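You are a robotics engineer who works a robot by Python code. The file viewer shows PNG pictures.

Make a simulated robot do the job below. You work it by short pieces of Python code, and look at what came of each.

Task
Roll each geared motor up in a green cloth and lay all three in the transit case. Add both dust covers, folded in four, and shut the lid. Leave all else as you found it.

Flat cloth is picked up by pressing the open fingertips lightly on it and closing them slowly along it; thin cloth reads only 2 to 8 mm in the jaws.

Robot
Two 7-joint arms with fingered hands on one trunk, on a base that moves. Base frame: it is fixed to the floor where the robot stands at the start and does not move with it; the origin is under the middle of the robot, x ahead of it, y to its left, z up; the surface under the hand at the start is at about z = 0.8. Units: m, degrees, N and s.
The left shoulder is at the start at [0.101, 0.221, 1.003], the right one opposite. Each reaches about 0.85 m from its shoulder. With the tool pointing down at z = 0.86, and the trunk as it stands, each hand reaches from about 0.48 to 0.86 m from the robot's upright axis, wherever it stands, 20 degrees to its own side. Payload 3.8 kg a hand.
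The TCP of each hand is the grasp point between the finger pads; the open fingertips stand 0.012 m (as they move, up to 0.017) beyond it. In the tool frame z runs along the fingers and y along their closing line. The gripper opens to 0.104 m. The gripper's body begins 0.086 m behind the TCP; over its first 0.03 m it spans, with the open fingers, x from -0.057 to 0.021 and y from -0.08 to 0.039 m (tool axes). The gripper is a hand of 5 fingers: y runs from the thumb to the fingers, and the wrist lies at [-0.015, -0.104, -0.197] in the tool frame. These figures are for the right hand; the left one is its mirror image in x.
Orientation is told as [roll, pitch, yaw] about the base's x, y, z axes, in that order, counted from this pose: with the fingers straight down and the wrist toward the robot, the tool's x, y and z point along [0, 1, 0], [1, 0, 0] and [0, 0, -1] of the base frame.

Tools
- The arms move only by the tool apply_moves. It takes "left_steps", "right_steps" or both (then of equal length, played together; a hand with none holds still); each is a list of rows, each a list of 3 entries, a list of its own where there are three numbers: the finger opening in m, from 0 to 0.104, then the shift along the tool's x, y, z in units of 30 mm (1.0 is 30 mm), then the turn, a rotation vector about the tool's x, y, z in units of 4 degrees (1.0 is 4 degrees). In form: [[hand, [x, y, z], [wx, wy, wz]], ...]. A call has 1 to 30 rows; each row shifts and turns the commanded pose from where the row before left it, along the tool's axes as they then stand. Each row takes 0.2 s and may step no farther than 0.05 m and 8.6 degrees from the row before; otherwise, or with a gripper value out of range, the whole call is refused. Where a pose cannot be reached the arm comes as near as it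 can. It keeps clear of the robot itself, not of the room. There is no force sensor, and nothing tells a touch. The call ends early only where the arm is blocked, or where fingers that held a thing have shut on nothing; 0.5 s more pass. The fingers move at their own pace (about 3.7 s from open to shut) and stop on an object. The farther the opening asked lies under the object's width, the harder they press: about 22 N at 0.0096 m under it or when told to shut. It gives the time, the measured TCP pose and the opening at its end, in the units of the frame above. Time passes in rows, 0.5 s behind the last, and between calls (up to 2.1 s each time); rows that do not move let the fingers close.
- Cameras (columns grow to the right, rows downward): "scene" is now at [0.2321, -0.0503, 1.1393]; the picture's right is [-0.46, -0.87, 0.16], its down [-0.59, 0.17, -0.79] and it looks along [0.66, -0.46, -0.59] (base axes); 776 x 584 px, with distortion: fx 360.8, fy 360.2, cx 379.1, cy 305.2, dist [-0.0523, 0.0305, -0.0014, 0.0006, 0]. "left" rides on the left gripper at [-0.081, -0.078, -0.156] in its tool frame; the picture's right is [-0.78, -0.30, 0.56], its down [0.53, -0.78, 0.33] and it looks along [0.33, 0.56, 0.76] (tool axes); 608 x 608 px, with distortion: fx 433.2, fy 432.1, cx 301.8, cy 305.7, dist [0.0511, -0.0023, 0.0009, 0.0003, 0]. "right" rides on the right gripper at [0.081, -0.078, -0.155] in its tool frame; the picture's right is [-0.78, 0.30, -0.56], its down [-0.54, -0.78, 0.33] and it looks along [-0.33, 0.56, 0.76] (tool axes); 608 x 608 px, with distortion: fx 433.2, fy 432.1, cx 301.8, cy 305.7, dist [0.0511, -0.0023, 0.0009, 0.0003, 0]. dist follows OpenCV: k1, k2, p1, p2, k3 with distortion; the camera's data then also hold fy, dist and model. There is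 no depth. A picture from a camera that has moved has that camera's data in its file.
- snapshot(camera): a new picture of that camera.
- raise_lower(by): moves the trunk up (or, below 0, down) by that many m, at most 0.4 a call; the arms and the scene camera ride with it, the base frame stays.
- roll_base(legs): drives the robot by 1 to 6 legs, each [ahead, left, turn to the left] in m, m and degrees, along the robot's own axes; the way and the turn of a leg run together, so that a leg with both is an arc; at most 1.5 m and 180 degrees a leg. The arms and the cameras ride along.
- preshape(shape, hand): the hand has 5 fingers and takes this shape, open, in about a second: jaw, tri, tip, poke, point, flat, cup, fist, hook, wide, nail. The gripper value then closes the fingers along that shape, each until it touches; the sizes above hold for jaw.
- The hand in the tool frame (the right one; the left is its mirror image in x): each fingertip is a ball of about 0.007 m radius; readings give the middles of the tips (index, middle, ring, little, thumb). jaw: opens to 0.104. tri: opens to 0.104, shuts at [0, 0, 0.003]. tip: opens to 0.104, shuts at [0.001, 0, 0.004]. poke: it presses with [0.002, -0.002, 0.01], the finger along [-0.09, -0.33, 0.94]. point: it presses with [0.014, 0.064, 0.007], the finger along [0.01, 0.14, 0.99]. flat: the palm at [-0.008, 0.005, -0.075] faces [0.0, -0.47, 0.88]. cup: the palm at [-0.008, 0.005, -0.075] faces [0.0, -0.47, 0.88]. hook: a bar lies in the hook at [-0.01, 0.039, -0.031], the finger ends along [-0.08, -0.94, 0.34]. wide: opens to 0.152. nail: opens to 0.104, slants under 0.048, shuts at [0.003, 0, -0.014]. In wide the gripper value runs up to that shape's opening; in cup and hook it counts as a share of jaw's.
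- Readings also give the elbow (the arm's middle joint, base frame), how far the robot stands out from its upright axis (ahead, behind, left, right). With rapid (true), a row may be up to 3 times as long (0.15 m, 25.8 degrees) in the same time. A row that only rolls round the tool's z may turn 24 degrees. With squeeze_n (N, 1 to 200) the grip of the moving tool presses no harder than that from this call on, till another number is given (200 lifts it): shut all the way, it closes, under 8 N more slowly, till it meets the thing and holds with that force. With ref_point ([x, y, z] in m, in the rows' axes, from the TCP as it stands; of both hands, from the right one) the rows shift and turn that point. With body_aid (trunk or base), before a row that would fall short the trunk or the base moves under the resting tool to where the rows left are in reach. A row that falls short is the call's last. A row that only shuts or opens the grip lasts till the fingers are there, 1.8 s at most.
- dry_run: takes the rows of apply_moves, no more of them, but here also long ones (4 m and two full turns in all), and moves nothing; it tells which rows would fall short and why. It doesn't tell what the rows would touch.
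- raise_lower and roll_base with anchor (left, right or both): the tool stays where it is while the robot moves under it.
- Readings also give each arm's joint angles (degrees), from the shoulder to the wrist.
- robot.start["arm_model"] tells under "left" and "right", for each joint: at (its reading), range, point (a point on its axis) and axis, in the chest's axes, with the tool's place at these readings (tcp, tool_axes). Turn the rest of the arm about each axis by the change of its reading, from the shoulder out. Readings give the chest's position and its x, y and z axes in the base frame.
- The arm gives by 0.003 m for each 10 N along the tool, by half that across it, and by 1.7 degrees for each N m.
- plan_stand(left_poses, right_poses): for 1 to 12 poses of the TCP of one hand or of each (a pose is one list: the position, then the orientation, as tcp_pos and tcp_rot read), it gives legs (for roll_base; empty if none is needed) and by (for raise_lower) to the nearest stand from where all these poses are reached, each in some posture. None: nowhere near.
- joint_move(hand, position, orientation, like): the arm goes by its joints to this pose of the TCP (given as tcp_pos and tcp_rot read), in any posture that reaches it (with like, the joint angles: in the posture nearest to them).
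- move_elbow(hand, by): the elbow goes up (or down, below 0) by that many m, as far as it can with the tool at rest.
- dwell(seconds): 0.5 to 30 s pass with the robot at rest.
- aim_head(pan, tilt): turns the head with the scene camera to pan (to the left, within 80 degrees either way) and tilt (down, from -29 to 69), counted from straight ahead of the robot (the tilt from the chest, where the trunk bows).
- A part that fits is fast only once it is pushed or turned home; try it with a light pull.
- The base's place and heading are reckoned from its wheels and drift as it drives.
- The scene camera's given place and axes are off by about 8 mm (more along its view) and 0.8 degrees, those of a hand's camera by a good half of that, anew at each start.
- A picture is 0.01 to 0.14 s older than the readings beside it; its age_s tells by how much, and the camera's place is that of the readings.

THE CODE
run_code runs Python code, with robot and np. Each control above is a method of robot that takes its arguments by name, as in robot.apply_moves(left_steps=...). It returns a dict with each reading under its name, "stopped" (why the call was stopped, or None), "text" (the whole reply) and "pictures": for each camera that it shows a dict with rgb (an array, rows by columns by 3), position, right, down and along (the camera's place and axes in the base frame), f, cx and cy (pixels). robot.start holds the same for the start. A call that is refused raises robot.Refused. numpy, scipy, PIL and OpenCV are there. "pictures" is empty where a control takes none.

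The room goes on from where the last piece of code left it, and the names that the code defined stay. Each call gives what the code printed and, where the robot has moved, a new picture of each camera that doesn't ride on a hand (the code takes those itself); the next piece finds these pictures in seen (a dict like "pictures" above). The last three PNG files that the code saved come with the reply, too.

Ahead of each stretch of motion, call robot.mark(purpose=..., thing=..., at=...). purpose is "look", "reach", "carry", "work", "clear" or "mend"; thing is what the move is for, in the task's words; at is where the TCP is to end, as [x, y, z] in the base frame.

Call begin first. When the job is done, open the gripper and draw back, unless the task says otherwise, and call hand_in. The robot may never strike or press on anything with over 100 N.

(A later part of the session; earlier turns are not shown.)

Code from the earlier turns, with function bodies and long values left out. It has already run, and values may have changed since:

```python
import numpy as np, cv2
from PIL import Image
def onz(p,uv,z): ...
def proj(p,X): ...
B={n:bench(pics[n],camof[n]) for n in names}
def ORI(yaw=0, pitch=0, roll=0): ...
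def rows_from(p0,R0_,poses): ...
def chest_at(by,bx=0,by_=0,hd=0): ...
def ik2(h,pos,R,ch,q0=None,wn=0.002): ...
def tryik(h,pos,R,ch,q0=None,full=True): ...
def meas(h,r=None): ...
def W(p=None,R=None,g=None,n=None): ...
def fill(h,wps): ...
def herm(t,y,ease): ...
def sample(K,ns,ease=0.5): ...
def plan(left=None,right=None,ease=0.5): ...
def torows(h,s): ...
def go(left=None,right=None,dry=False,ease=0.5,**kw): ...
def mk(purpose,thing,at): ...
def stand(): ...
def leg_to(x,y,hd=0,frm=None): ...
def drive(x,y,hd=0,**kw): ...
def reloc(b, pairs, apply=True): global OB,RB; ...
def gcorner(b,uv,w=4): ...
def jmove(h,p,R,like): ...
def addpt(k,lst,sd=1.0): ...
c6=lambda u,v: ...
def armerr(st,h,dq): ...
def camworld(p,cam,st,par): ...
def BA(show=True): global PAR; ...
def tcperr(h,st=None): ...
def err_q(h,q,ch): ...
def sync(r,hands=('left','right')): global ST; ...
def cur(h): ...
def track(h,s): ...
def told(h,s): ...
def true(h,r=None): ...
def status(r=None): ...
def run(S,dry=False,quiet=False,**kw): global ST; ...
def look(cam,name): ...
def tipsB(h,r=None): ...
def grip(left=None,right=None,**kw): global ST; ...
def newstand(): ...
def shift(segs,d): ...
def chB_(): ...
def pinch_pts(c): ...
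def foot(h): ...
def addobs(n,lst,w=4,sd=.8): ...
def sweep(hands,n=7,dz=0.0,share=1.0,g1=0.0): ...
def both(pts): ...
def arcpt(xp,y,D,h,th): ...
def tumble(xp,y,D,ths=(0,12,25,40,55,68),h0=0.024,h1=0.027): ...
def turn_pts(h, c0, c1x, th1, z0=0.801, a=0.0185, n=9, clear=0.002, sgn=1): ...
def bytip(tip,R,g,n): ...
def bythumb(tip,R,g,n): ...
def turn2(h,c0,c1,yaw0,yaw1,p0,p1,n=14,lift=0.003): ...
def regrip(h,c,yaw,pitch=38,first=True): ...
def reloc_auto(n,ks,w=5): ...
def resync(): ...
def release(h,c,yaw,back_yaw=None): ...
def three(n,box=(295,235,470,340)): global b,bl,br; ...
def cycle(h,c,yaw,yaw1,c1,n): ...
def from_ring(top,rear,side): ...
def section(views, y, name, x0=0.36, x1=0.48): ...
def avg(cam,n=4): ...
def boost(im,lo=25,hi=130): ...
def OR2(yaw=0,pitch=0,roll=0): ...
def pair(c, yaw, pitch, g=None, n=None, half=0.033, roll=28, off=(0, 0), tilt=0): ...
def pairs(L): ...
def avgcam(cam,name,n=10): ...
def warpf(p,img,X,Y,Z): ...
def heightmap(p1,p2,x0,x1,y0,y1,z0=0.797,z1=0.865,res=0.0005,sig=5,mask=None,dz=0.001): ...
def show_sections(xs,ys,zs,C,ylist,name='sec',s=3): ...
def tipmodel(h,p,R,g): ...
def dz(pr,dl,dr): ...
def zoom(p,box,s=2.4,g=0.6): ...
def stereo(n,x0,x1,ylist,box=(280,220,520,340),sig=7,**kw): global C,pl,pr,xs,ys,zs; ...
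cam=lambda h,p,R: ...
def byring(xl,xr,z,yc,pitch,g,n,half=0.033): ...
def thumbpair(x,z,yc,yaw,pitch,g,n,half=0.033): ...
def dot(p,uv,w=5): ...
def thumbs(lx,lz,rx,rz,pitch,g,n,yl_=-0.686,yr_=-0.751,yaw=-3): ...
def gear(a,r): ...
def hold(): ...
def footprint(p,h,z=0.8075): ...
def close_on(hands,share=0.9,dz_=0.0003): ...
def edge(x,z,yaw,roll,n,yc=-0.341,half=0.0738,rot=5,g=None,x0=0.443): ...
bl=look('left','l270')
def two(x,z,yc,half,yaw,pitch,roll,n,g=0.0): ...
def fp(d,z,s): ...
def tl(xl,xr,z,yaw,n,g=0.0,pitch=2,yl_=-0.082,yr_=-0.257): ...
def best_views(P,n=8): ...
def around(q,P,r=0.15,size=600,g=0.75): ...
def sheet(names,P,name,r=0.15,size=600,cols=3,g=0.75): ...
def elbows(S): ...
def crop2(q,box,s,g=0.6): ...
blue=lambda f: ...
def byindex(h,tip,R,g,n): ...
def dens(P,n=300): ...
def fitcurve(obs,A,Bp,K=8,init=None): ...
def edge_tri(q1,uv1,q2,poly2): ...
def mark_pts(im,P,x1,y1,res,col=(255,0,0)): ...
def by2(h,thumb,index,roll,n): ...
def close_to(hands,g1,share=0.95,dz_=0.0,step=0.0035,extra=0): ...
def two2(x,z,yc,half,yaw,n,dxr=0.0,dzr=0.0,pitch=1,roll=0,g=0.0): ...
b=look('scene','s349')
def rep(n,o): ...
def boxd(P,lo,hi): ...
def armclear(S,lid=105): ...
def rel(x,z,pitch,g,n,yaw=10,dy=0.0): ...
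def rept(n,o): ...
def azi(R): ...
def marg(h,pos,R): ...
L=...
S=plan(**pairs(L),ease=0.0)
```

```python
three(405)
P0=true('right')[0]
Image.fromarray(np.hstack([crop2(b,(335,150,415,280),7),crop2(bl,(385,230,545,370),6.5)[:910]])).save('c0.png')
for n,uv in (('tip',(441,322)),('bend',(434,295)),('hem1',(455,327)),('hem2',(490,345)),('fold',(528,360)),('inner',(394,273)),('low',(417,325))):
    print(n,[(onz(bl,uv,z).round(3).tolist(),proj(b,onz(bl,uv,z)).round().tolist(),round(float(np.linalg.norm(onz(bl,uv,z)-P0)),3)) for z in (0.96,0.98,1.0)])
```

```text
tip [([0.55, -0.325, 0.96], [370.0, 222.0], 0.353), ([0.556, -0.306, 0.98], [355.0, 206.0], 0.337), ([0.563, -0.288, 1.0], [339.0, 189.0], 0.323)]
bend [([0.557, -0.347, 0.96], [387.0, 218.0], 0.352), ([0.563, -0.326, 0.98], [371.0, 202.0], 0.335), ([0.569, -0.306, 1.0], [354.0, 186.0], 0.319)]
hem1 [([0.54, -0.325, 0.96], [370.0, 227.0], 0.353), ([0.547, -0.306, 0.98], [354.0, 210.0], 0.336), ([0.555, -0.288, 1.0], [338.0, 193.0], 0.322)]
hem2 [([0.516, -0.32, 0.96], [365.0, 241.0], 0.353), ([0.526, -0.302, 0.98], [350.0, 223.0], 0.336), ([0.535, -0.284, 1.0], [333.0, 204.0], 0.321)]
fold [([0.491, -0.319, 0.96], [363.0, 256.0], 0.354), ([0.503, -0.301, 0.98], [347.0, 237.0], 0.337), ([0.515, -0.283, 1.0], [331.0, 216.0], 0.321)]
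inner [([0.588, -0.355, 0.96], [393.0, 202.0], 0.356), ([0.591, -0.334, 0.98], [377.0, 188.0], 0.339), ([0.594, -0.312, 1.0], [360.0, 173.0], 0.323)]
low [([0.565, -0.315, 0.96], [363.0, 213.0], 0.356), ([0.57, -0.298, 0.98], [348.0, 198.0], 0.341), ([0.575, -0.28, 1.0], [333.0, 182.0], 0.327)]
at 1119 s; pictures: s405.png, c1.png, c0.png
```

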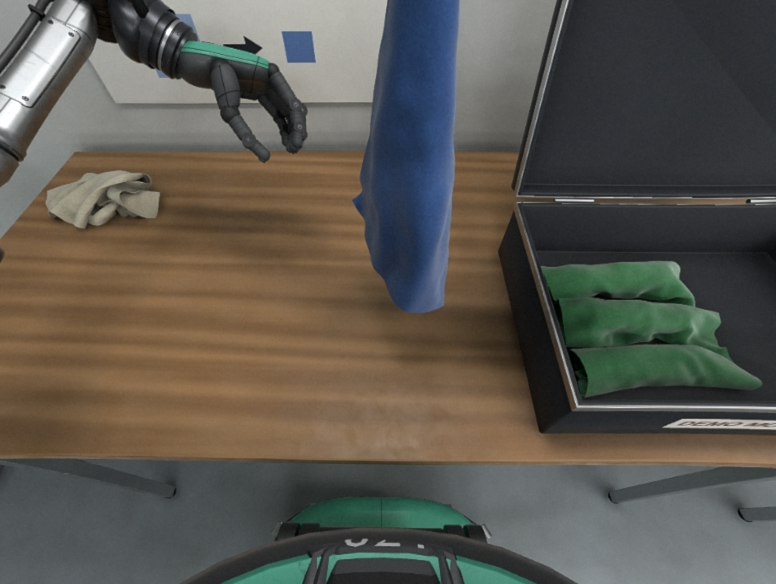

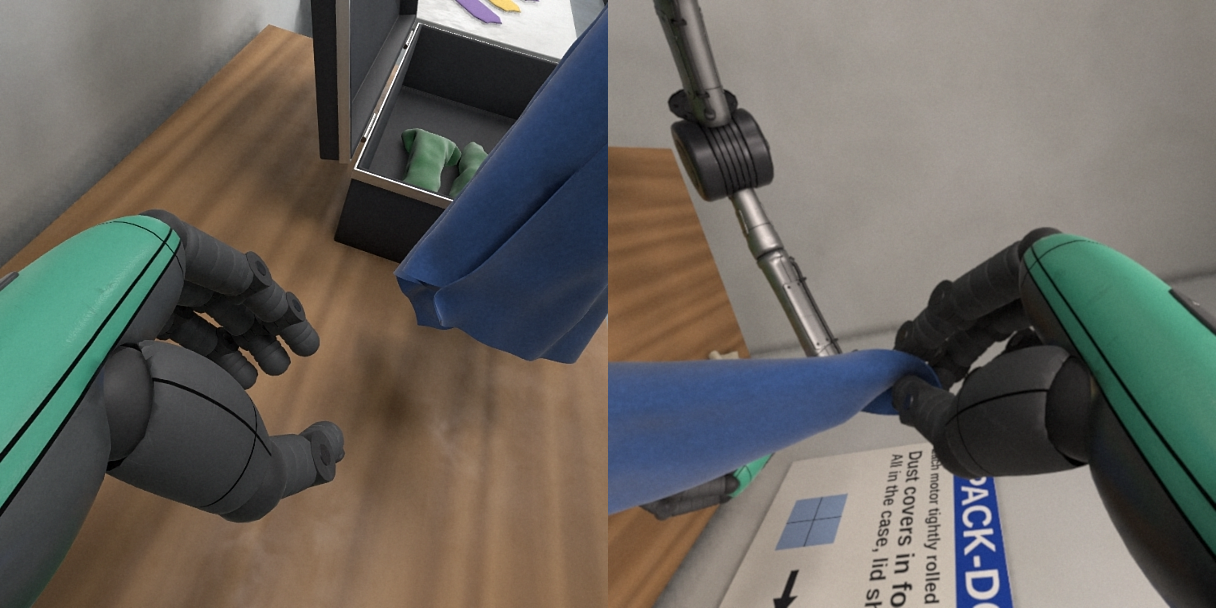

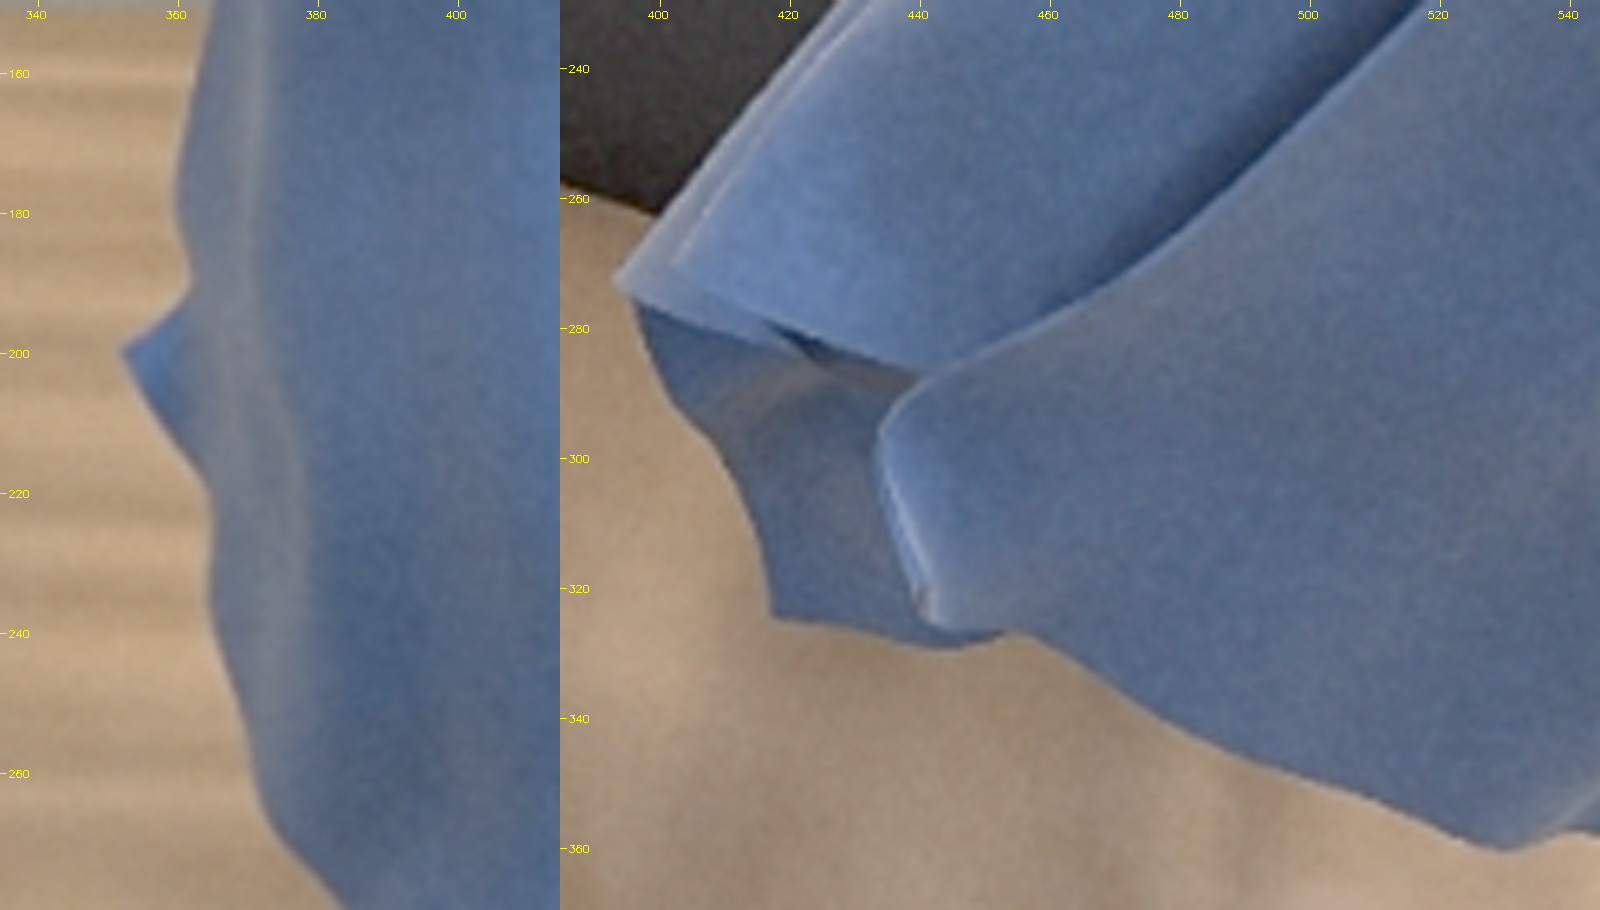

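```python
rep('tip',[(b,(352,200)),(bl,(440,321))])
Rl=ORI(-70,0,-56); Pl=np.array([0.549,-0.316,0.989]); pre=Pl-0.045*Rl[:,2]; print(pre)
mk('mend','blue dust cover',Pl)
S=plan(left=[W([0.612,-0.265,1.025],ORI(-64,0,-52),0.03,3),W(pre,Rl,0.03,4)],ease=0.2); elbows(S)
if run(S,dry=True): run(S)
three(406)
Image.fromarray(np.hstack([crop2(b,(300,130,420,260),6),crop2(bl,(240,280,440,480),780/200)[:780]])).save('c0.png')
```

```text
tip [ 0.5588 -0.3027  0.9856] [[np.float64(-0.5), np.float64(0.5)], [np.float64(-0.3), np.float64(-1.4)]] dist from pinch 0.333 in L [440. 320.] in R [-140.  466.] in S [352. 200.]
[ 0.58405682 -0.30324036  1.01416368]
left elbow zmin 1.07 end [ 0.4  -0.05  1.07] margin 14.0 j 5 qend [  76.   18.  -49.   50.  117. -101.  -16.]
7 rows: every row is in reach
left B [ 0.5845 -0.3033  1.0144] lag [0.4 0.  0.1] ang 0.3 w 0.03 q [  75   17  -46   50  115 -102  -15] elb [ 0.4  -0.05  1.07]
right B [ 0.5203 -0.3703  1.3092] lag [ 0.4 -0.5 -0.7] ang 0.4 w 0.0023 q [108  46 -56  95 134 -67 -67] elb [ 0.34 -0.76  1.21]
t 1120.8 stopped None
at 1121 s; pictures: scene, s406.png, c1.png, c0.png
```

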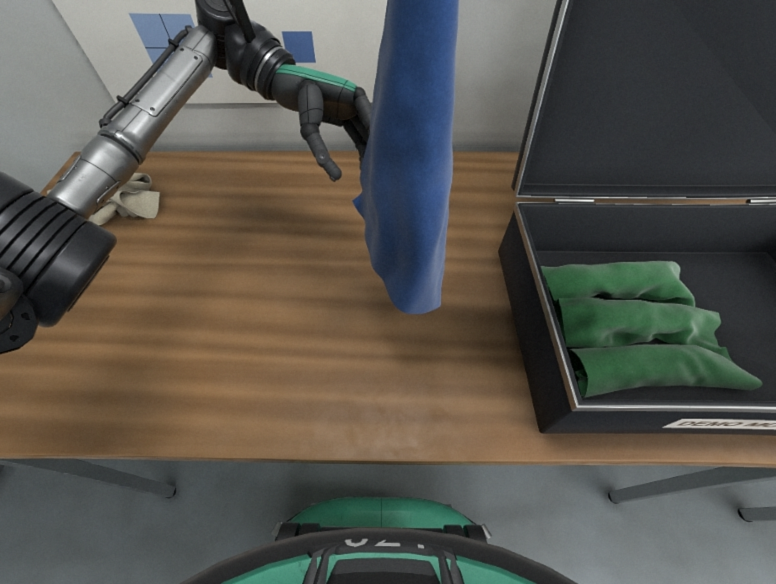

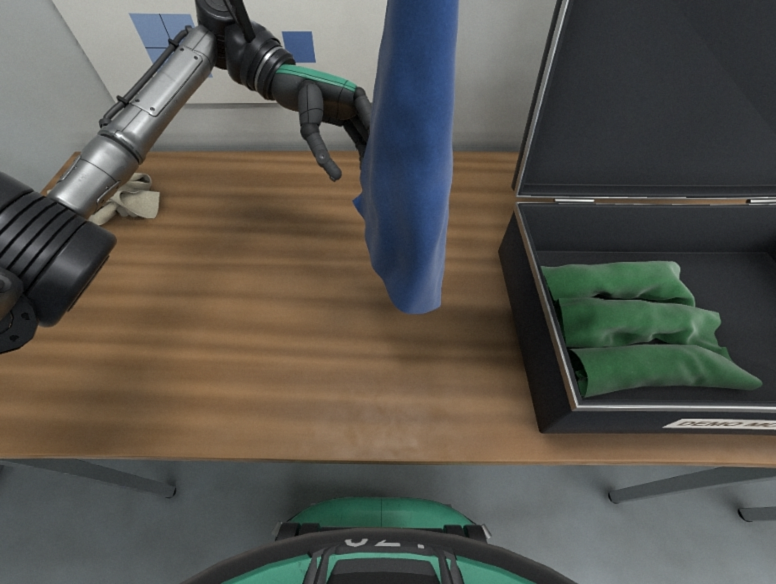

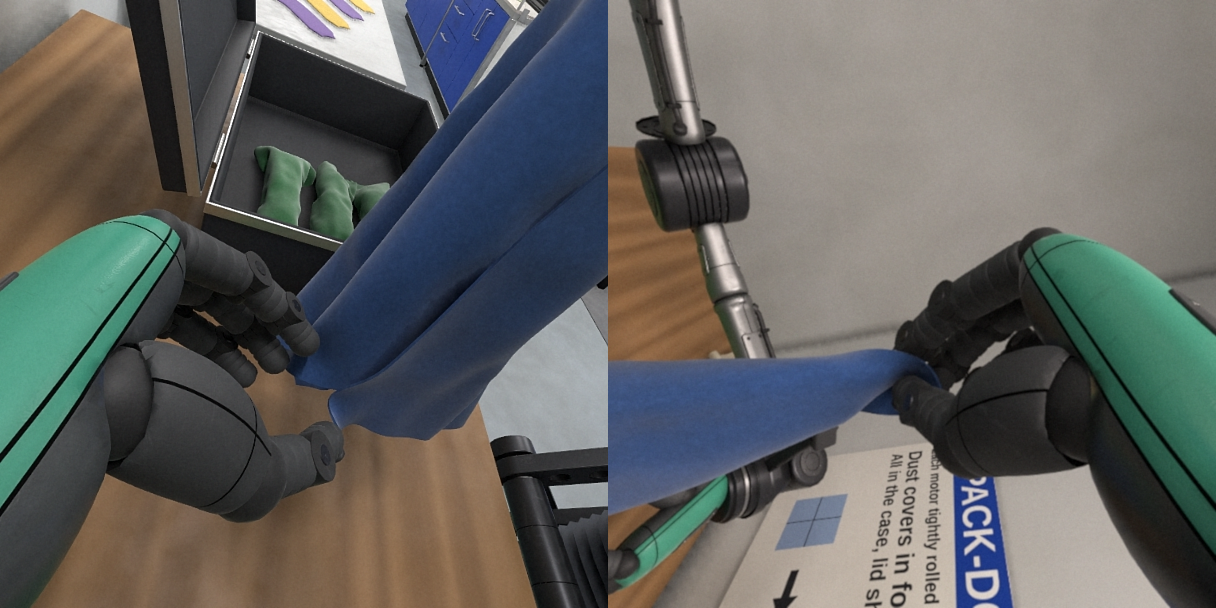

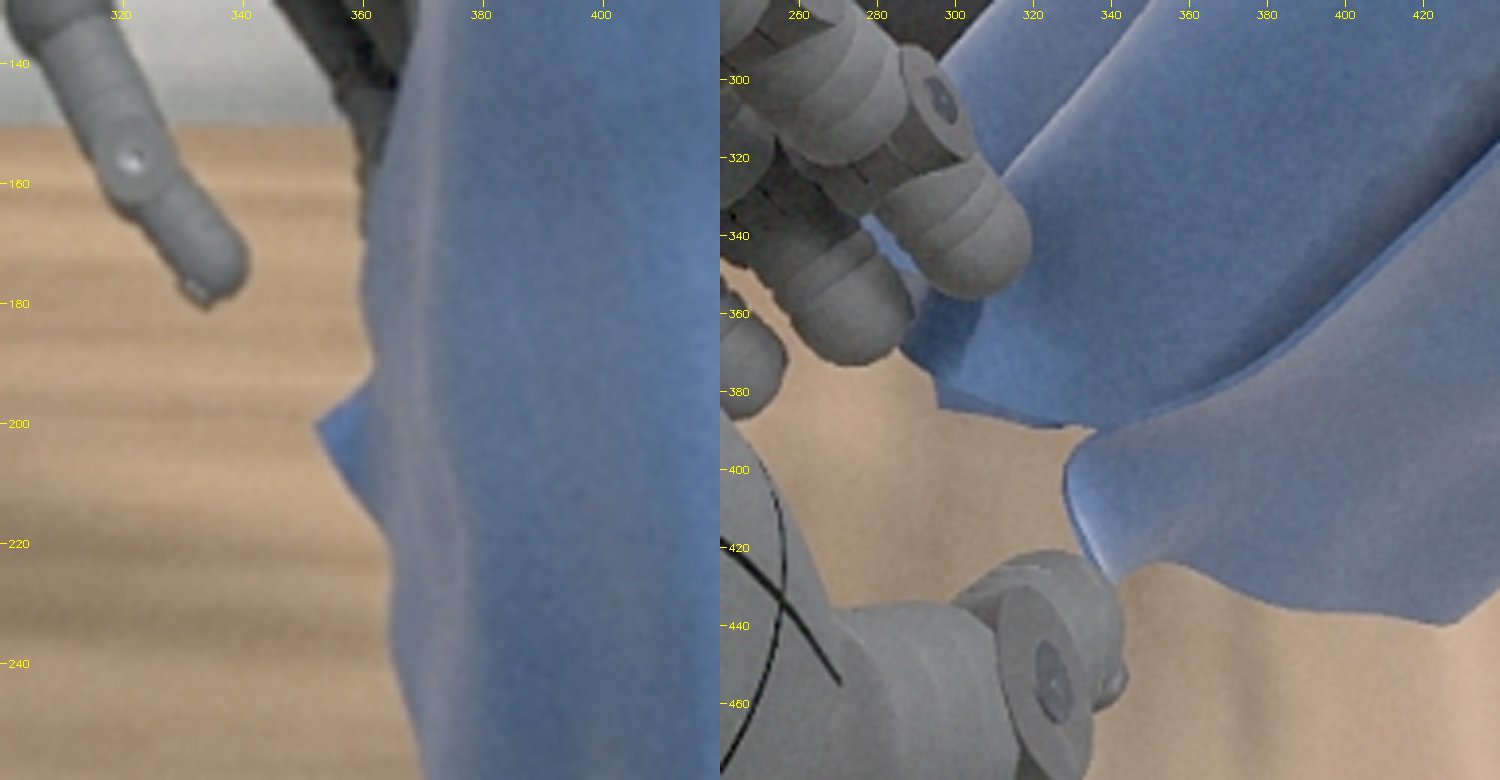

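```python
q1=B['l405']; q2=bl
pe=[(341,429),(333,418),(328,404),(331,395),(340,389),(365,380),(385,367),(410,343),(438,316)]
for uv in [(440,322),(436,308),(434,295),(440,288),(460,277),(480,263),(500,246)]: print('edge',uv,edge_tri(q1,uv,q2,pe))
ph=[(341,429),(354,424),(370,431),(385,436),(410,437),(427,440)]
for uv in [(447,326),(455,327),(475,338),(490,346),(510,353),(530,360)]: print('hem',uv,edge_tri(q1,uv,q2,ph))
pi=[(287,368),(298,378),(312,384),(328,389),(338,390)]
for uv in [(402,270),(415,277),(428,283),(440,286)]: print('inner hem',uv,edge_tri(q1,uv,q2,pi))
print(tipsB('left').round(4))
```

```text
edge (440, 322) (array([ 0.5505, -0.3236,  0.9609]), np.float64(0.0))
edge (436, 308) (array([ 0.5609, -0.3142,  0.982 ]), np.float64(0.2))
edge (434, 295) (array([ 0.5711, -0.2973,  1.0084]), np.float64(0.0))
edge (440, 288) (array([ 0.5657, -0.3137,  0.9994]), np.float64(0.2))
edge (460, 277) (array([ 0.5603, -0.3119,  1.0139]), np.float64(0.0))
edge (480, 263) (array([ 0.5559, -0.3113,  1.0279]), np.float64(0.1))
edge (500, 246) (array([ 0.5513, -0.3155,  1.0388]), np.float64(0.2))
hem (447, 326) (array([ 0.5495, -0.312 ,  0.9721]), np.float64(0.2))
hem (455, 327) (array([ 0.5428, -0.3175,  0.9678]), np.float64(0.2))
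hem (475, 338) (array([ 0.5283, -0.3169,  0.9649]), np.float64(0.0))
hem (490, 346) (array([ 0.5161, -0.3191,  0.9599]), np.float64(0.2))
hem (510, 353) (array([ 0.4995, -0.3248,  0.9536]), np.float64(0.0))
hem (530, 360) (array([ 0.4849, -0.3269,  0.9511]), np.float64(0.8))
inner hem (402, 270) (array([ 0.5877, -0.3254,  0.9929]), np.float64(3.5))
inner hem (415, 277) (array([ 0.5806, -0.3183,  0.9969]), np.float64(0.0))
inner hem (428, 283) (array([ 0.5725, -0.3166,  0.9974]), np.float64(0.0))
inner hem (440, 286) (array([ 0.5661, -0.3148,  0.9999]), np.float64(0.1))
[[ 0.5856 -0.326   1.0174]
 [ 0.5946 -0.3233  1.0034]
 [ 0.607  -0.3196  0.9913]
 [ 0.6249 -0.3154  0.9856]
 [ 0.5741 -0.2831  1.0128]]
at 1121 s; pictures: none, as the robot has not moved
```

```python
Rl=ORI(-72,0,-62); Pl=np.array([0.546,-0.315,0.984])
S=plan(left=[W([0.592,-0.296,0.985],ORI(-71,0,-60),0.028,3),W([0.567,-0.309,0.978],Rl,0.026,3),W(Pl,Rl,0.022,3)],ease=0.2); elbows(S)
if run(S,dry=True): run(S)
three(407)
Image.fromarray(np.hstack([crop2(b,(300,130,420,260),6),crop2(bl,(220,280,420,480),780/200)[:780]])).save('c0.png')
```

```text
left elbow zmin 1.03 end [ 0.38 -0.04  1.03] margin 10.0 j 5 qend [ 68.  20. -48.  58. 119. -99. -12.]
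9 rows: every row is in reach
left B [ 0.547  -0.3148  0.9835] lag [ 1.   0.2 -0.5] ang 0.3 w 0.0188 q [  68   20  -47   59  119 -100  -12] elb [ 0.38 -0.04  1.03]
right B [ 0.5203 -0.3703  1.3092] lag [ 0.4 -0.5 -0.7] ang 0.4 w 0.0023 q [108  46 -56  95 134 -67 -66] elb [ 0.34 -0.76  1.21]
t 1123.3 stopped None
at 1125 s; pictures: scene, s407.png, c1.png, c0.png
```

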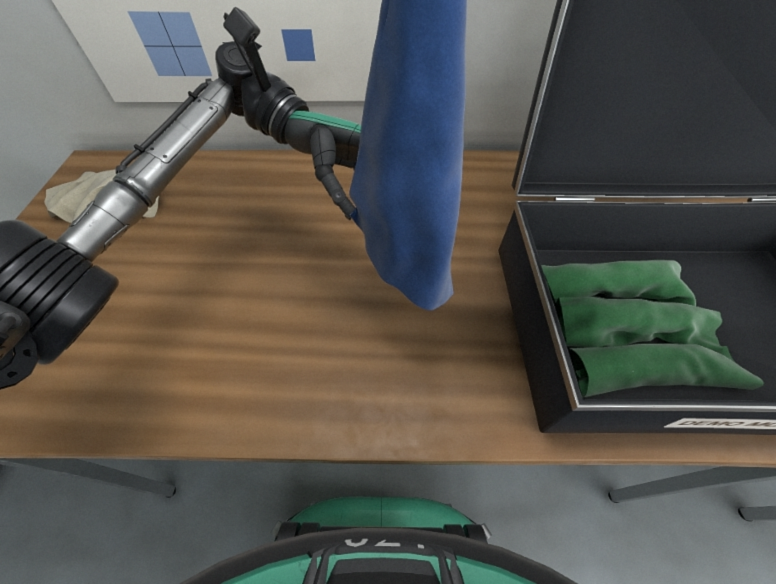

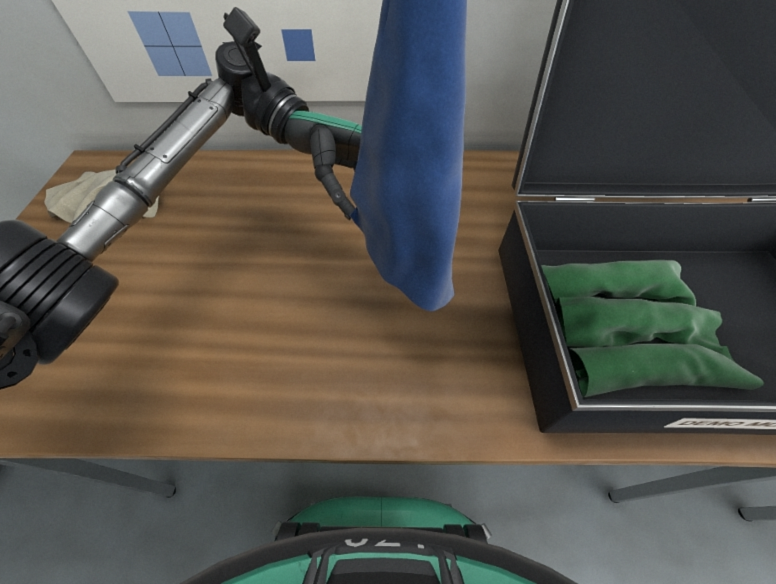

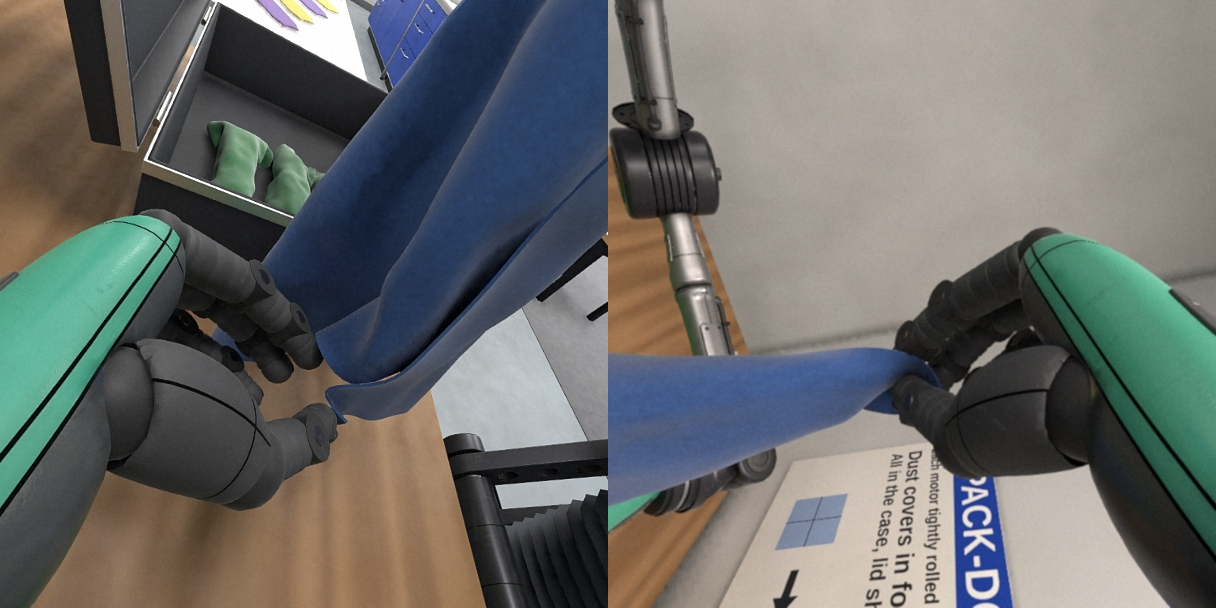

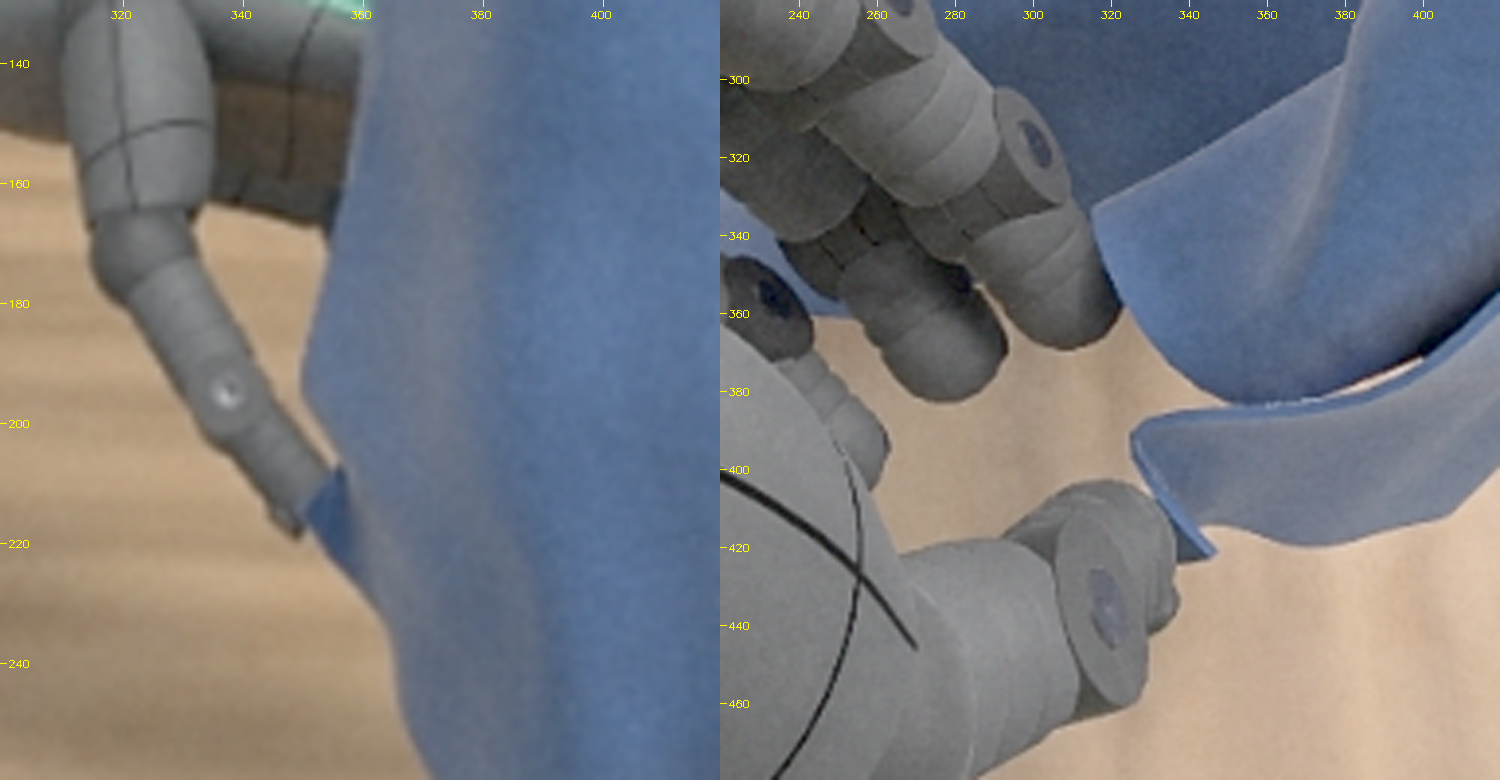

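```python
rep('tip',[(b,(351,214)),(bl,(346,421))]); print(tipsB('left').round(4))
Pl2=Pl+np.array([-0.006,0.004,-0.012])
S=plan(left=[W(Pl+[0.002,0.005,-0.009],Rl,0.034,3),W(Pl2,Rl,0.036,3),W(Pl2,Rl,0.036,2)],ease=0.2); run(S)
three(408)
Image.fromarray(np.hstack([crop2(b,(300,130,420,260),6),crop2(bl,(220,280,420,480),780/200)[:780]])).save('c0.png')
```

```text
tip [ 0.5306 -0.3032  0.9867] [[np.float64(-0.7), np.float64(0.4)], [np.float64(-0.6), np.float64(-2.3)]] dist from pinch 0.329 in L [346. 419.] in R [-162.  431.] in S [350. 214.]
[[ 0.5459 -0.3304  0.9871]
 [ 0.5538 -0.3302  0.9724]
 [ 0.5633 -0.3222  0.9587]
 [ 0.5807 -0.3188  0.9514]
 [ 0.5408 -0.3029  0.9827]]
left B [ 0.5405 -0.3111  0.9721] lag [ 0.4  0.  -0.1] ang 0.3 w 0.034 q [ 66  21 -47  61 118 -99 -12] elb [ 0.37 -0.03  1.02]
right B [ 0.5202 -0.3702  1.3093] lag [ 0.3 -0.4 -0.6] ang 0.4 w 0.0023 q [108  46 -56  95 134 -67 -66] elb [ 0.34 -0.76  1.21]
t 1127.4 stopped None
at 1129 s; pictures: scene, s408.png, c1.png, c0.png
```

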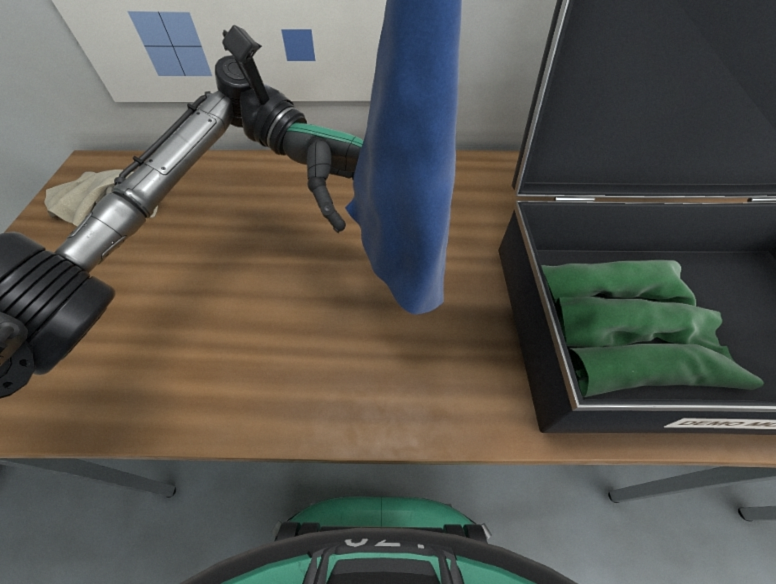

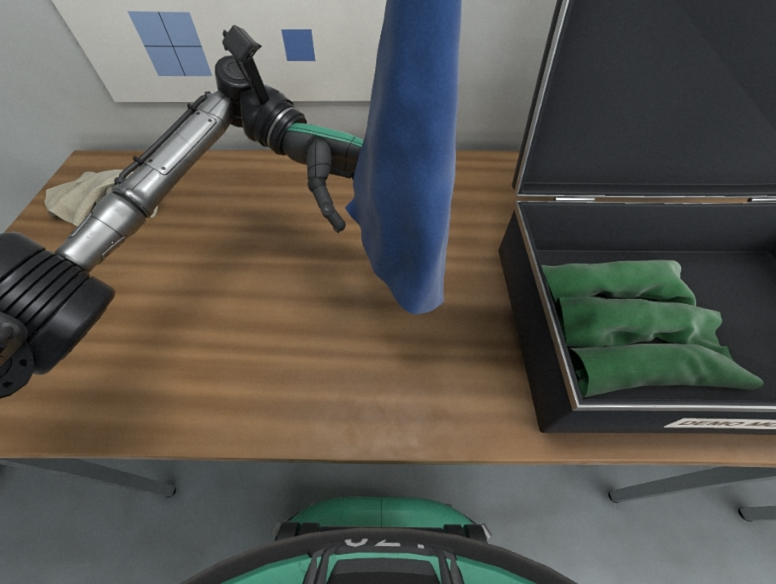

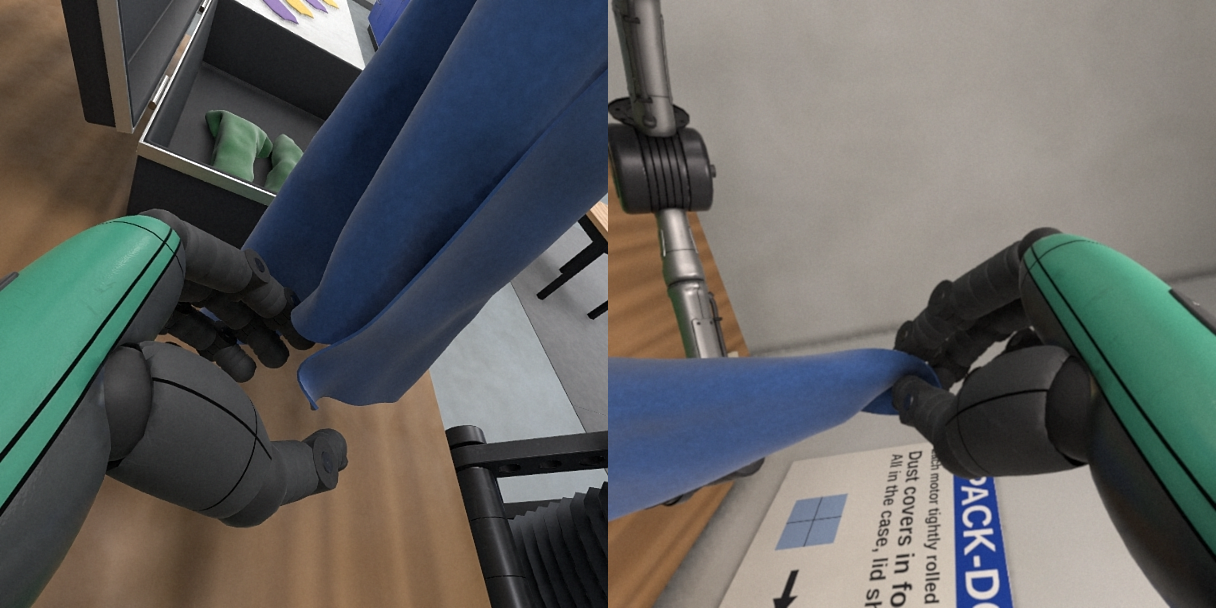

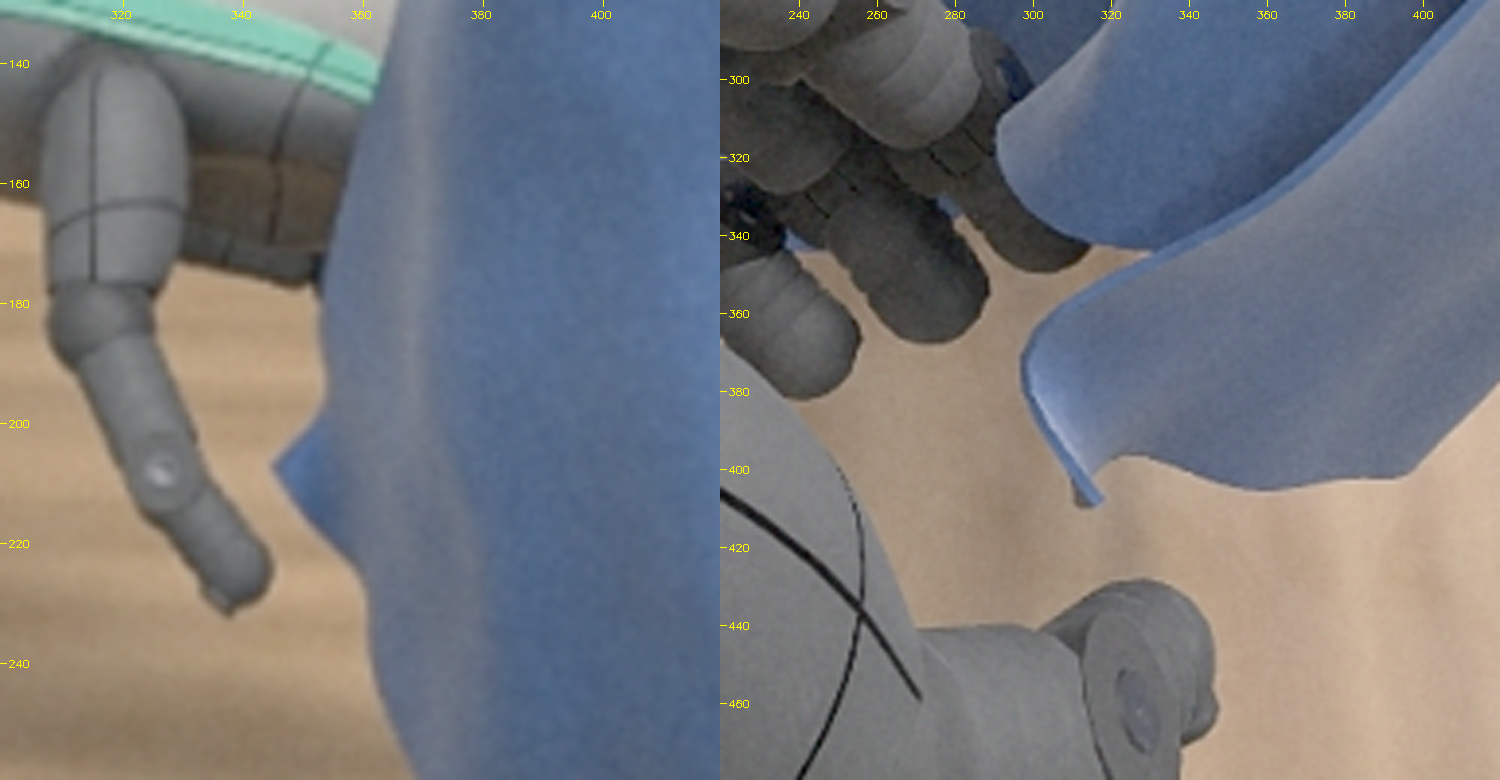

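```python
rep('tip',[(b,(345,207)),(bl,(317,408))]); print(tipsB('left').round(4))
print('edge',edge_tri(b,(353.5,198),bl,[(317,408),(305,390),(298,375),(301,362),(312,353),(335,343)]))
print('hem',edge_tri(b,(352,218),bl,[(317,408),(312,408),(311,402),(322,397),(332,398),(350,404),(365,405)]),edge_tri(b,(359,225),bl,[(317,408),(312,408),(311,402),(322,397),(332,398),(350,404),(365,405),(395,402)]))
for uv,z in (((298,372),0.993),((312,353),1.002),((335,343),1.014),((325,397),0.970),((350,404),0.966)): print(uv,onz(bl,uv,z).round(4))
for P in ([0.533,-0.308,0.981],[0.530,-0.308,0.982],[0.527,-0.309,0.982]): print(P,proj(bl,np.array(P)).round())
```

```text
tip [ 0.5431 -0.2951  0.9862] [[np.float64(-0.8), np.float64(0.5)], [np.float64(-0.7), np.float64(-3.0)]] dist from pinch 0.332 in L [316. 405.] in R [-139.  439.] in S [344. 207.]
[[ 0.5419 -0.3367  0.9755]
 [ 0.5495 -0.3341  0.9607]
 [ 0.5609 -0.3303  0.9476]
 [ 0.5783 -0.3274  0.9404]
 [ 0.5296 -0.2876  0.9699]]
edge (array([ 0.5526, -0.306 ,  0.9924]), np.float64(0.0))
hem (array([ 0.5388, -0.3038,  0.9736]), np.float64(0.0)) (array([ 0.5335, -0.3116,  0.9667]), np.float64(2.8))
(298, 372) [ 0.5535 -0.3022  0.993 ]
(312, 353) [ 0.5523 -0.3049  1.002 ]
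(335, 343) [ 0.55   -0.3016  1.014 ]
(325, 397) [ 0.5302 -0.3105  0.97  ]
(350, 404) [ 0.5156 -0.3128  0.966 ]
[0.533, -0.308, 0.981] [332. 388.]
[0.53, -0.308, 0.982] [340. 388.]
[0.527, -0.309, 0.982] [346. 388.]
at 1129 s; pictures: none, as the robot has not moved
```

```python
p0=cur('left')[0]; Pl3=np.array([0.533,-0.307,0.981])
gs=[0.031,0.026,0.021,0.016,0.011,0.006,0.001,0.0,0.0]
run({'left':[(p0+(Pl3-p0)*min(1,(i+1)/5),Rl,g) for i,g in enumerate(gs)]})
three(409)
Image.fromarray(np.hstack([crop2(b,(300,130,420,260),6),crop2(bl,(220,280,420,480),780/200)[:780]])).save('c0.png')
print(np.linalg.norm(true('left')[0]-true('right')[0]))
```

```text
left B [ 0.5334 -0.3072  0.9814] lag [ 0.3 -0.   0.2] ang 0.3 w 0.004 q [ 65  23 -46  65 119 -99 -10] elb [ 0.37 -0.03  1.02]
right B [ 0.5202 -0.3702  1.3093] lag [ 0.3 -0.4 -0.6] ang 0.4 w 0.0023 q [108  46 -56  95 134 -67 -66] elb [ 0.34 -0.76  1.21]
t 1131.2 stopped None
0.33416585219298556
at 1132 s; pictures: scene, s409.png, c1.png, c0.png
```

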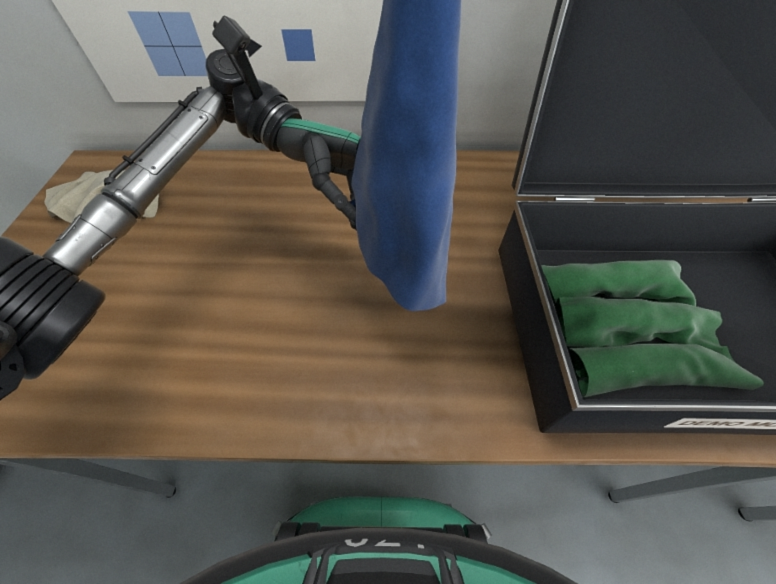

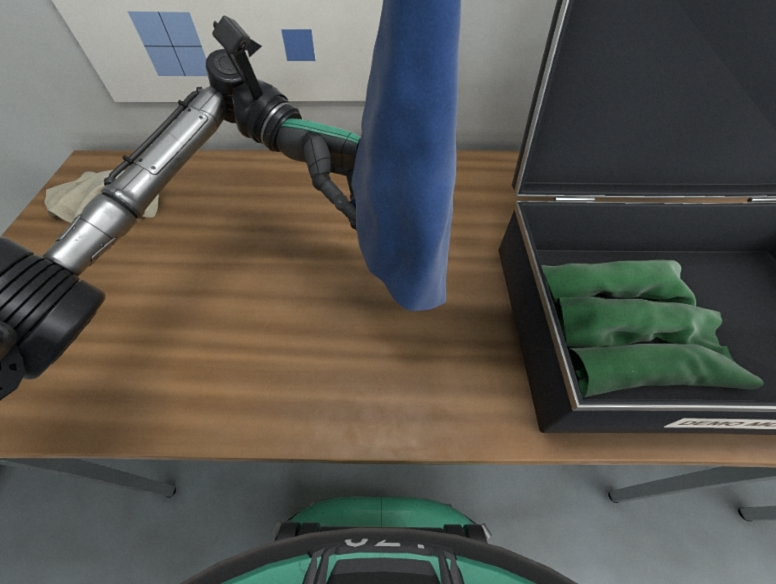

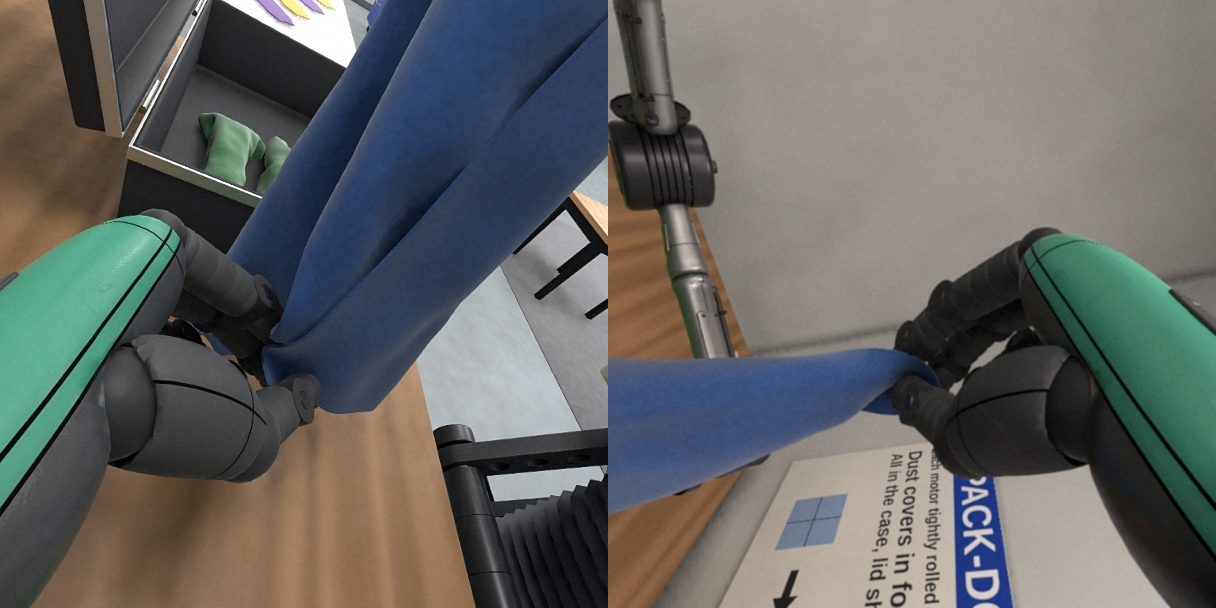

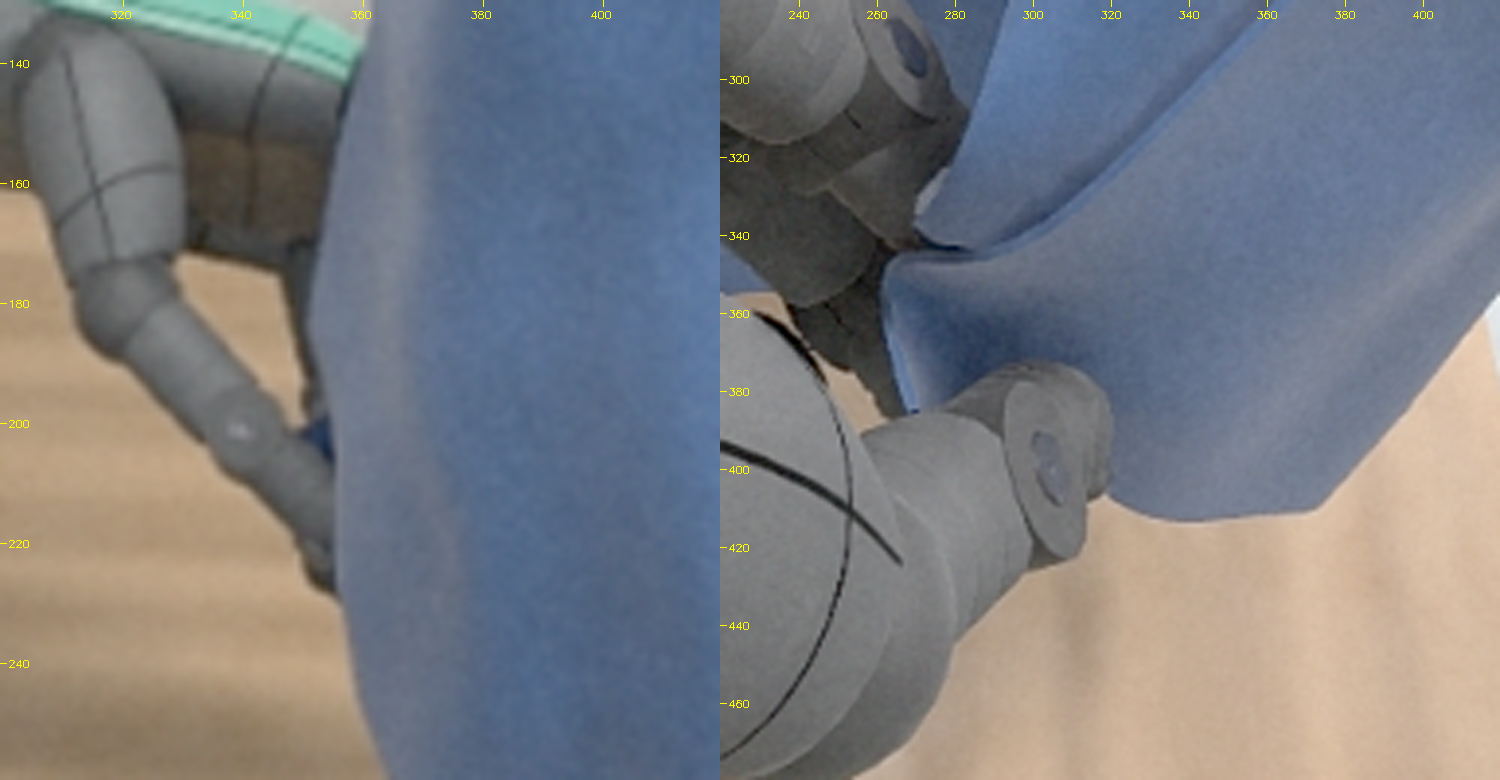

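```python
yc=-0.26
mk('work','blue dust cover',[0.51,yc-0.164,1.14])
L=[(W([0.535,-0.225,1.035],ORI(-50,0,-42),0.0,7),W([0.518,-0.385,1.27],ORI(72,17,-26),0.0,7)),
   (W([0.522,-0.145,1.10],ORI(-27,0,-20),0.0,7),W([0.514,-0.405,1.20],ORI(38,8,-13),0.0,7)),
   two2(0.51,1.14,yc,0.164,5,7,pitch=0)]
S=plan(**pairs(L),ease=0.3); elbows(S); armclear(S)
print([round(float(np.linalg.norm(a[0]-c[0])),3) for a,c in zip(S['left'],S['right'])])
if run(S,dry=True): run(S)
three(410)
Image.fromarray(crop2(b,(60,40,530,330),3)).save('c0.png')
```

```text
left elbow zmin 1.02 end [0.25 0.15 1.15] margin 16.0 j 5 qend [ 84.  69. -39. 125.  80. -99.  44.]
right elbow zmin 1.22 end [ 0.32 -0.76  1.27] margin 21.0 j 3 qend [128.  47. -87. 122.  86. -88.  71.]
left axis to case (np.float64(0.44), 0, 23) lid (np.float64(0.409), 0, 23) table (np.float64(0.221), 0, 11)
right axis to case (np.float64(0.297), 0, 6) lid (np.float64(0.333), 0, 22) table (np.float64(0.387), 0, 3)
[0.33, 0.323, 0.315, 0.306, 0.298, 0.29, 0.285, 0.28, 0.275, 0.272, 0.271, 0.272, 0.274, 0.279, 0.284, 0.291, 0.3, 0.308, 0.317, 0.324, 0.328]
21 rows: every row is in reach
left B [ 0.5097 -0.0959  1.14  ] lag [-0.3  0.2 -0.1] ang 0.1 w 0.002 q [  81   68  -35  125   80 -101   43] elb [0.25 0.14 1.14]
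right B [ 0.5106 -0.424   1.1399] lag [ 0.6 -0.  -0. ] ang 0.7 w 0.0023 q [131  48 -90 121  86 -86  71] elb [ 0.31 -0.76  1.27]
t 1136.9 stopped None
at 1138 s; pictures: scene, s410.png, c1.png, c0.png
```

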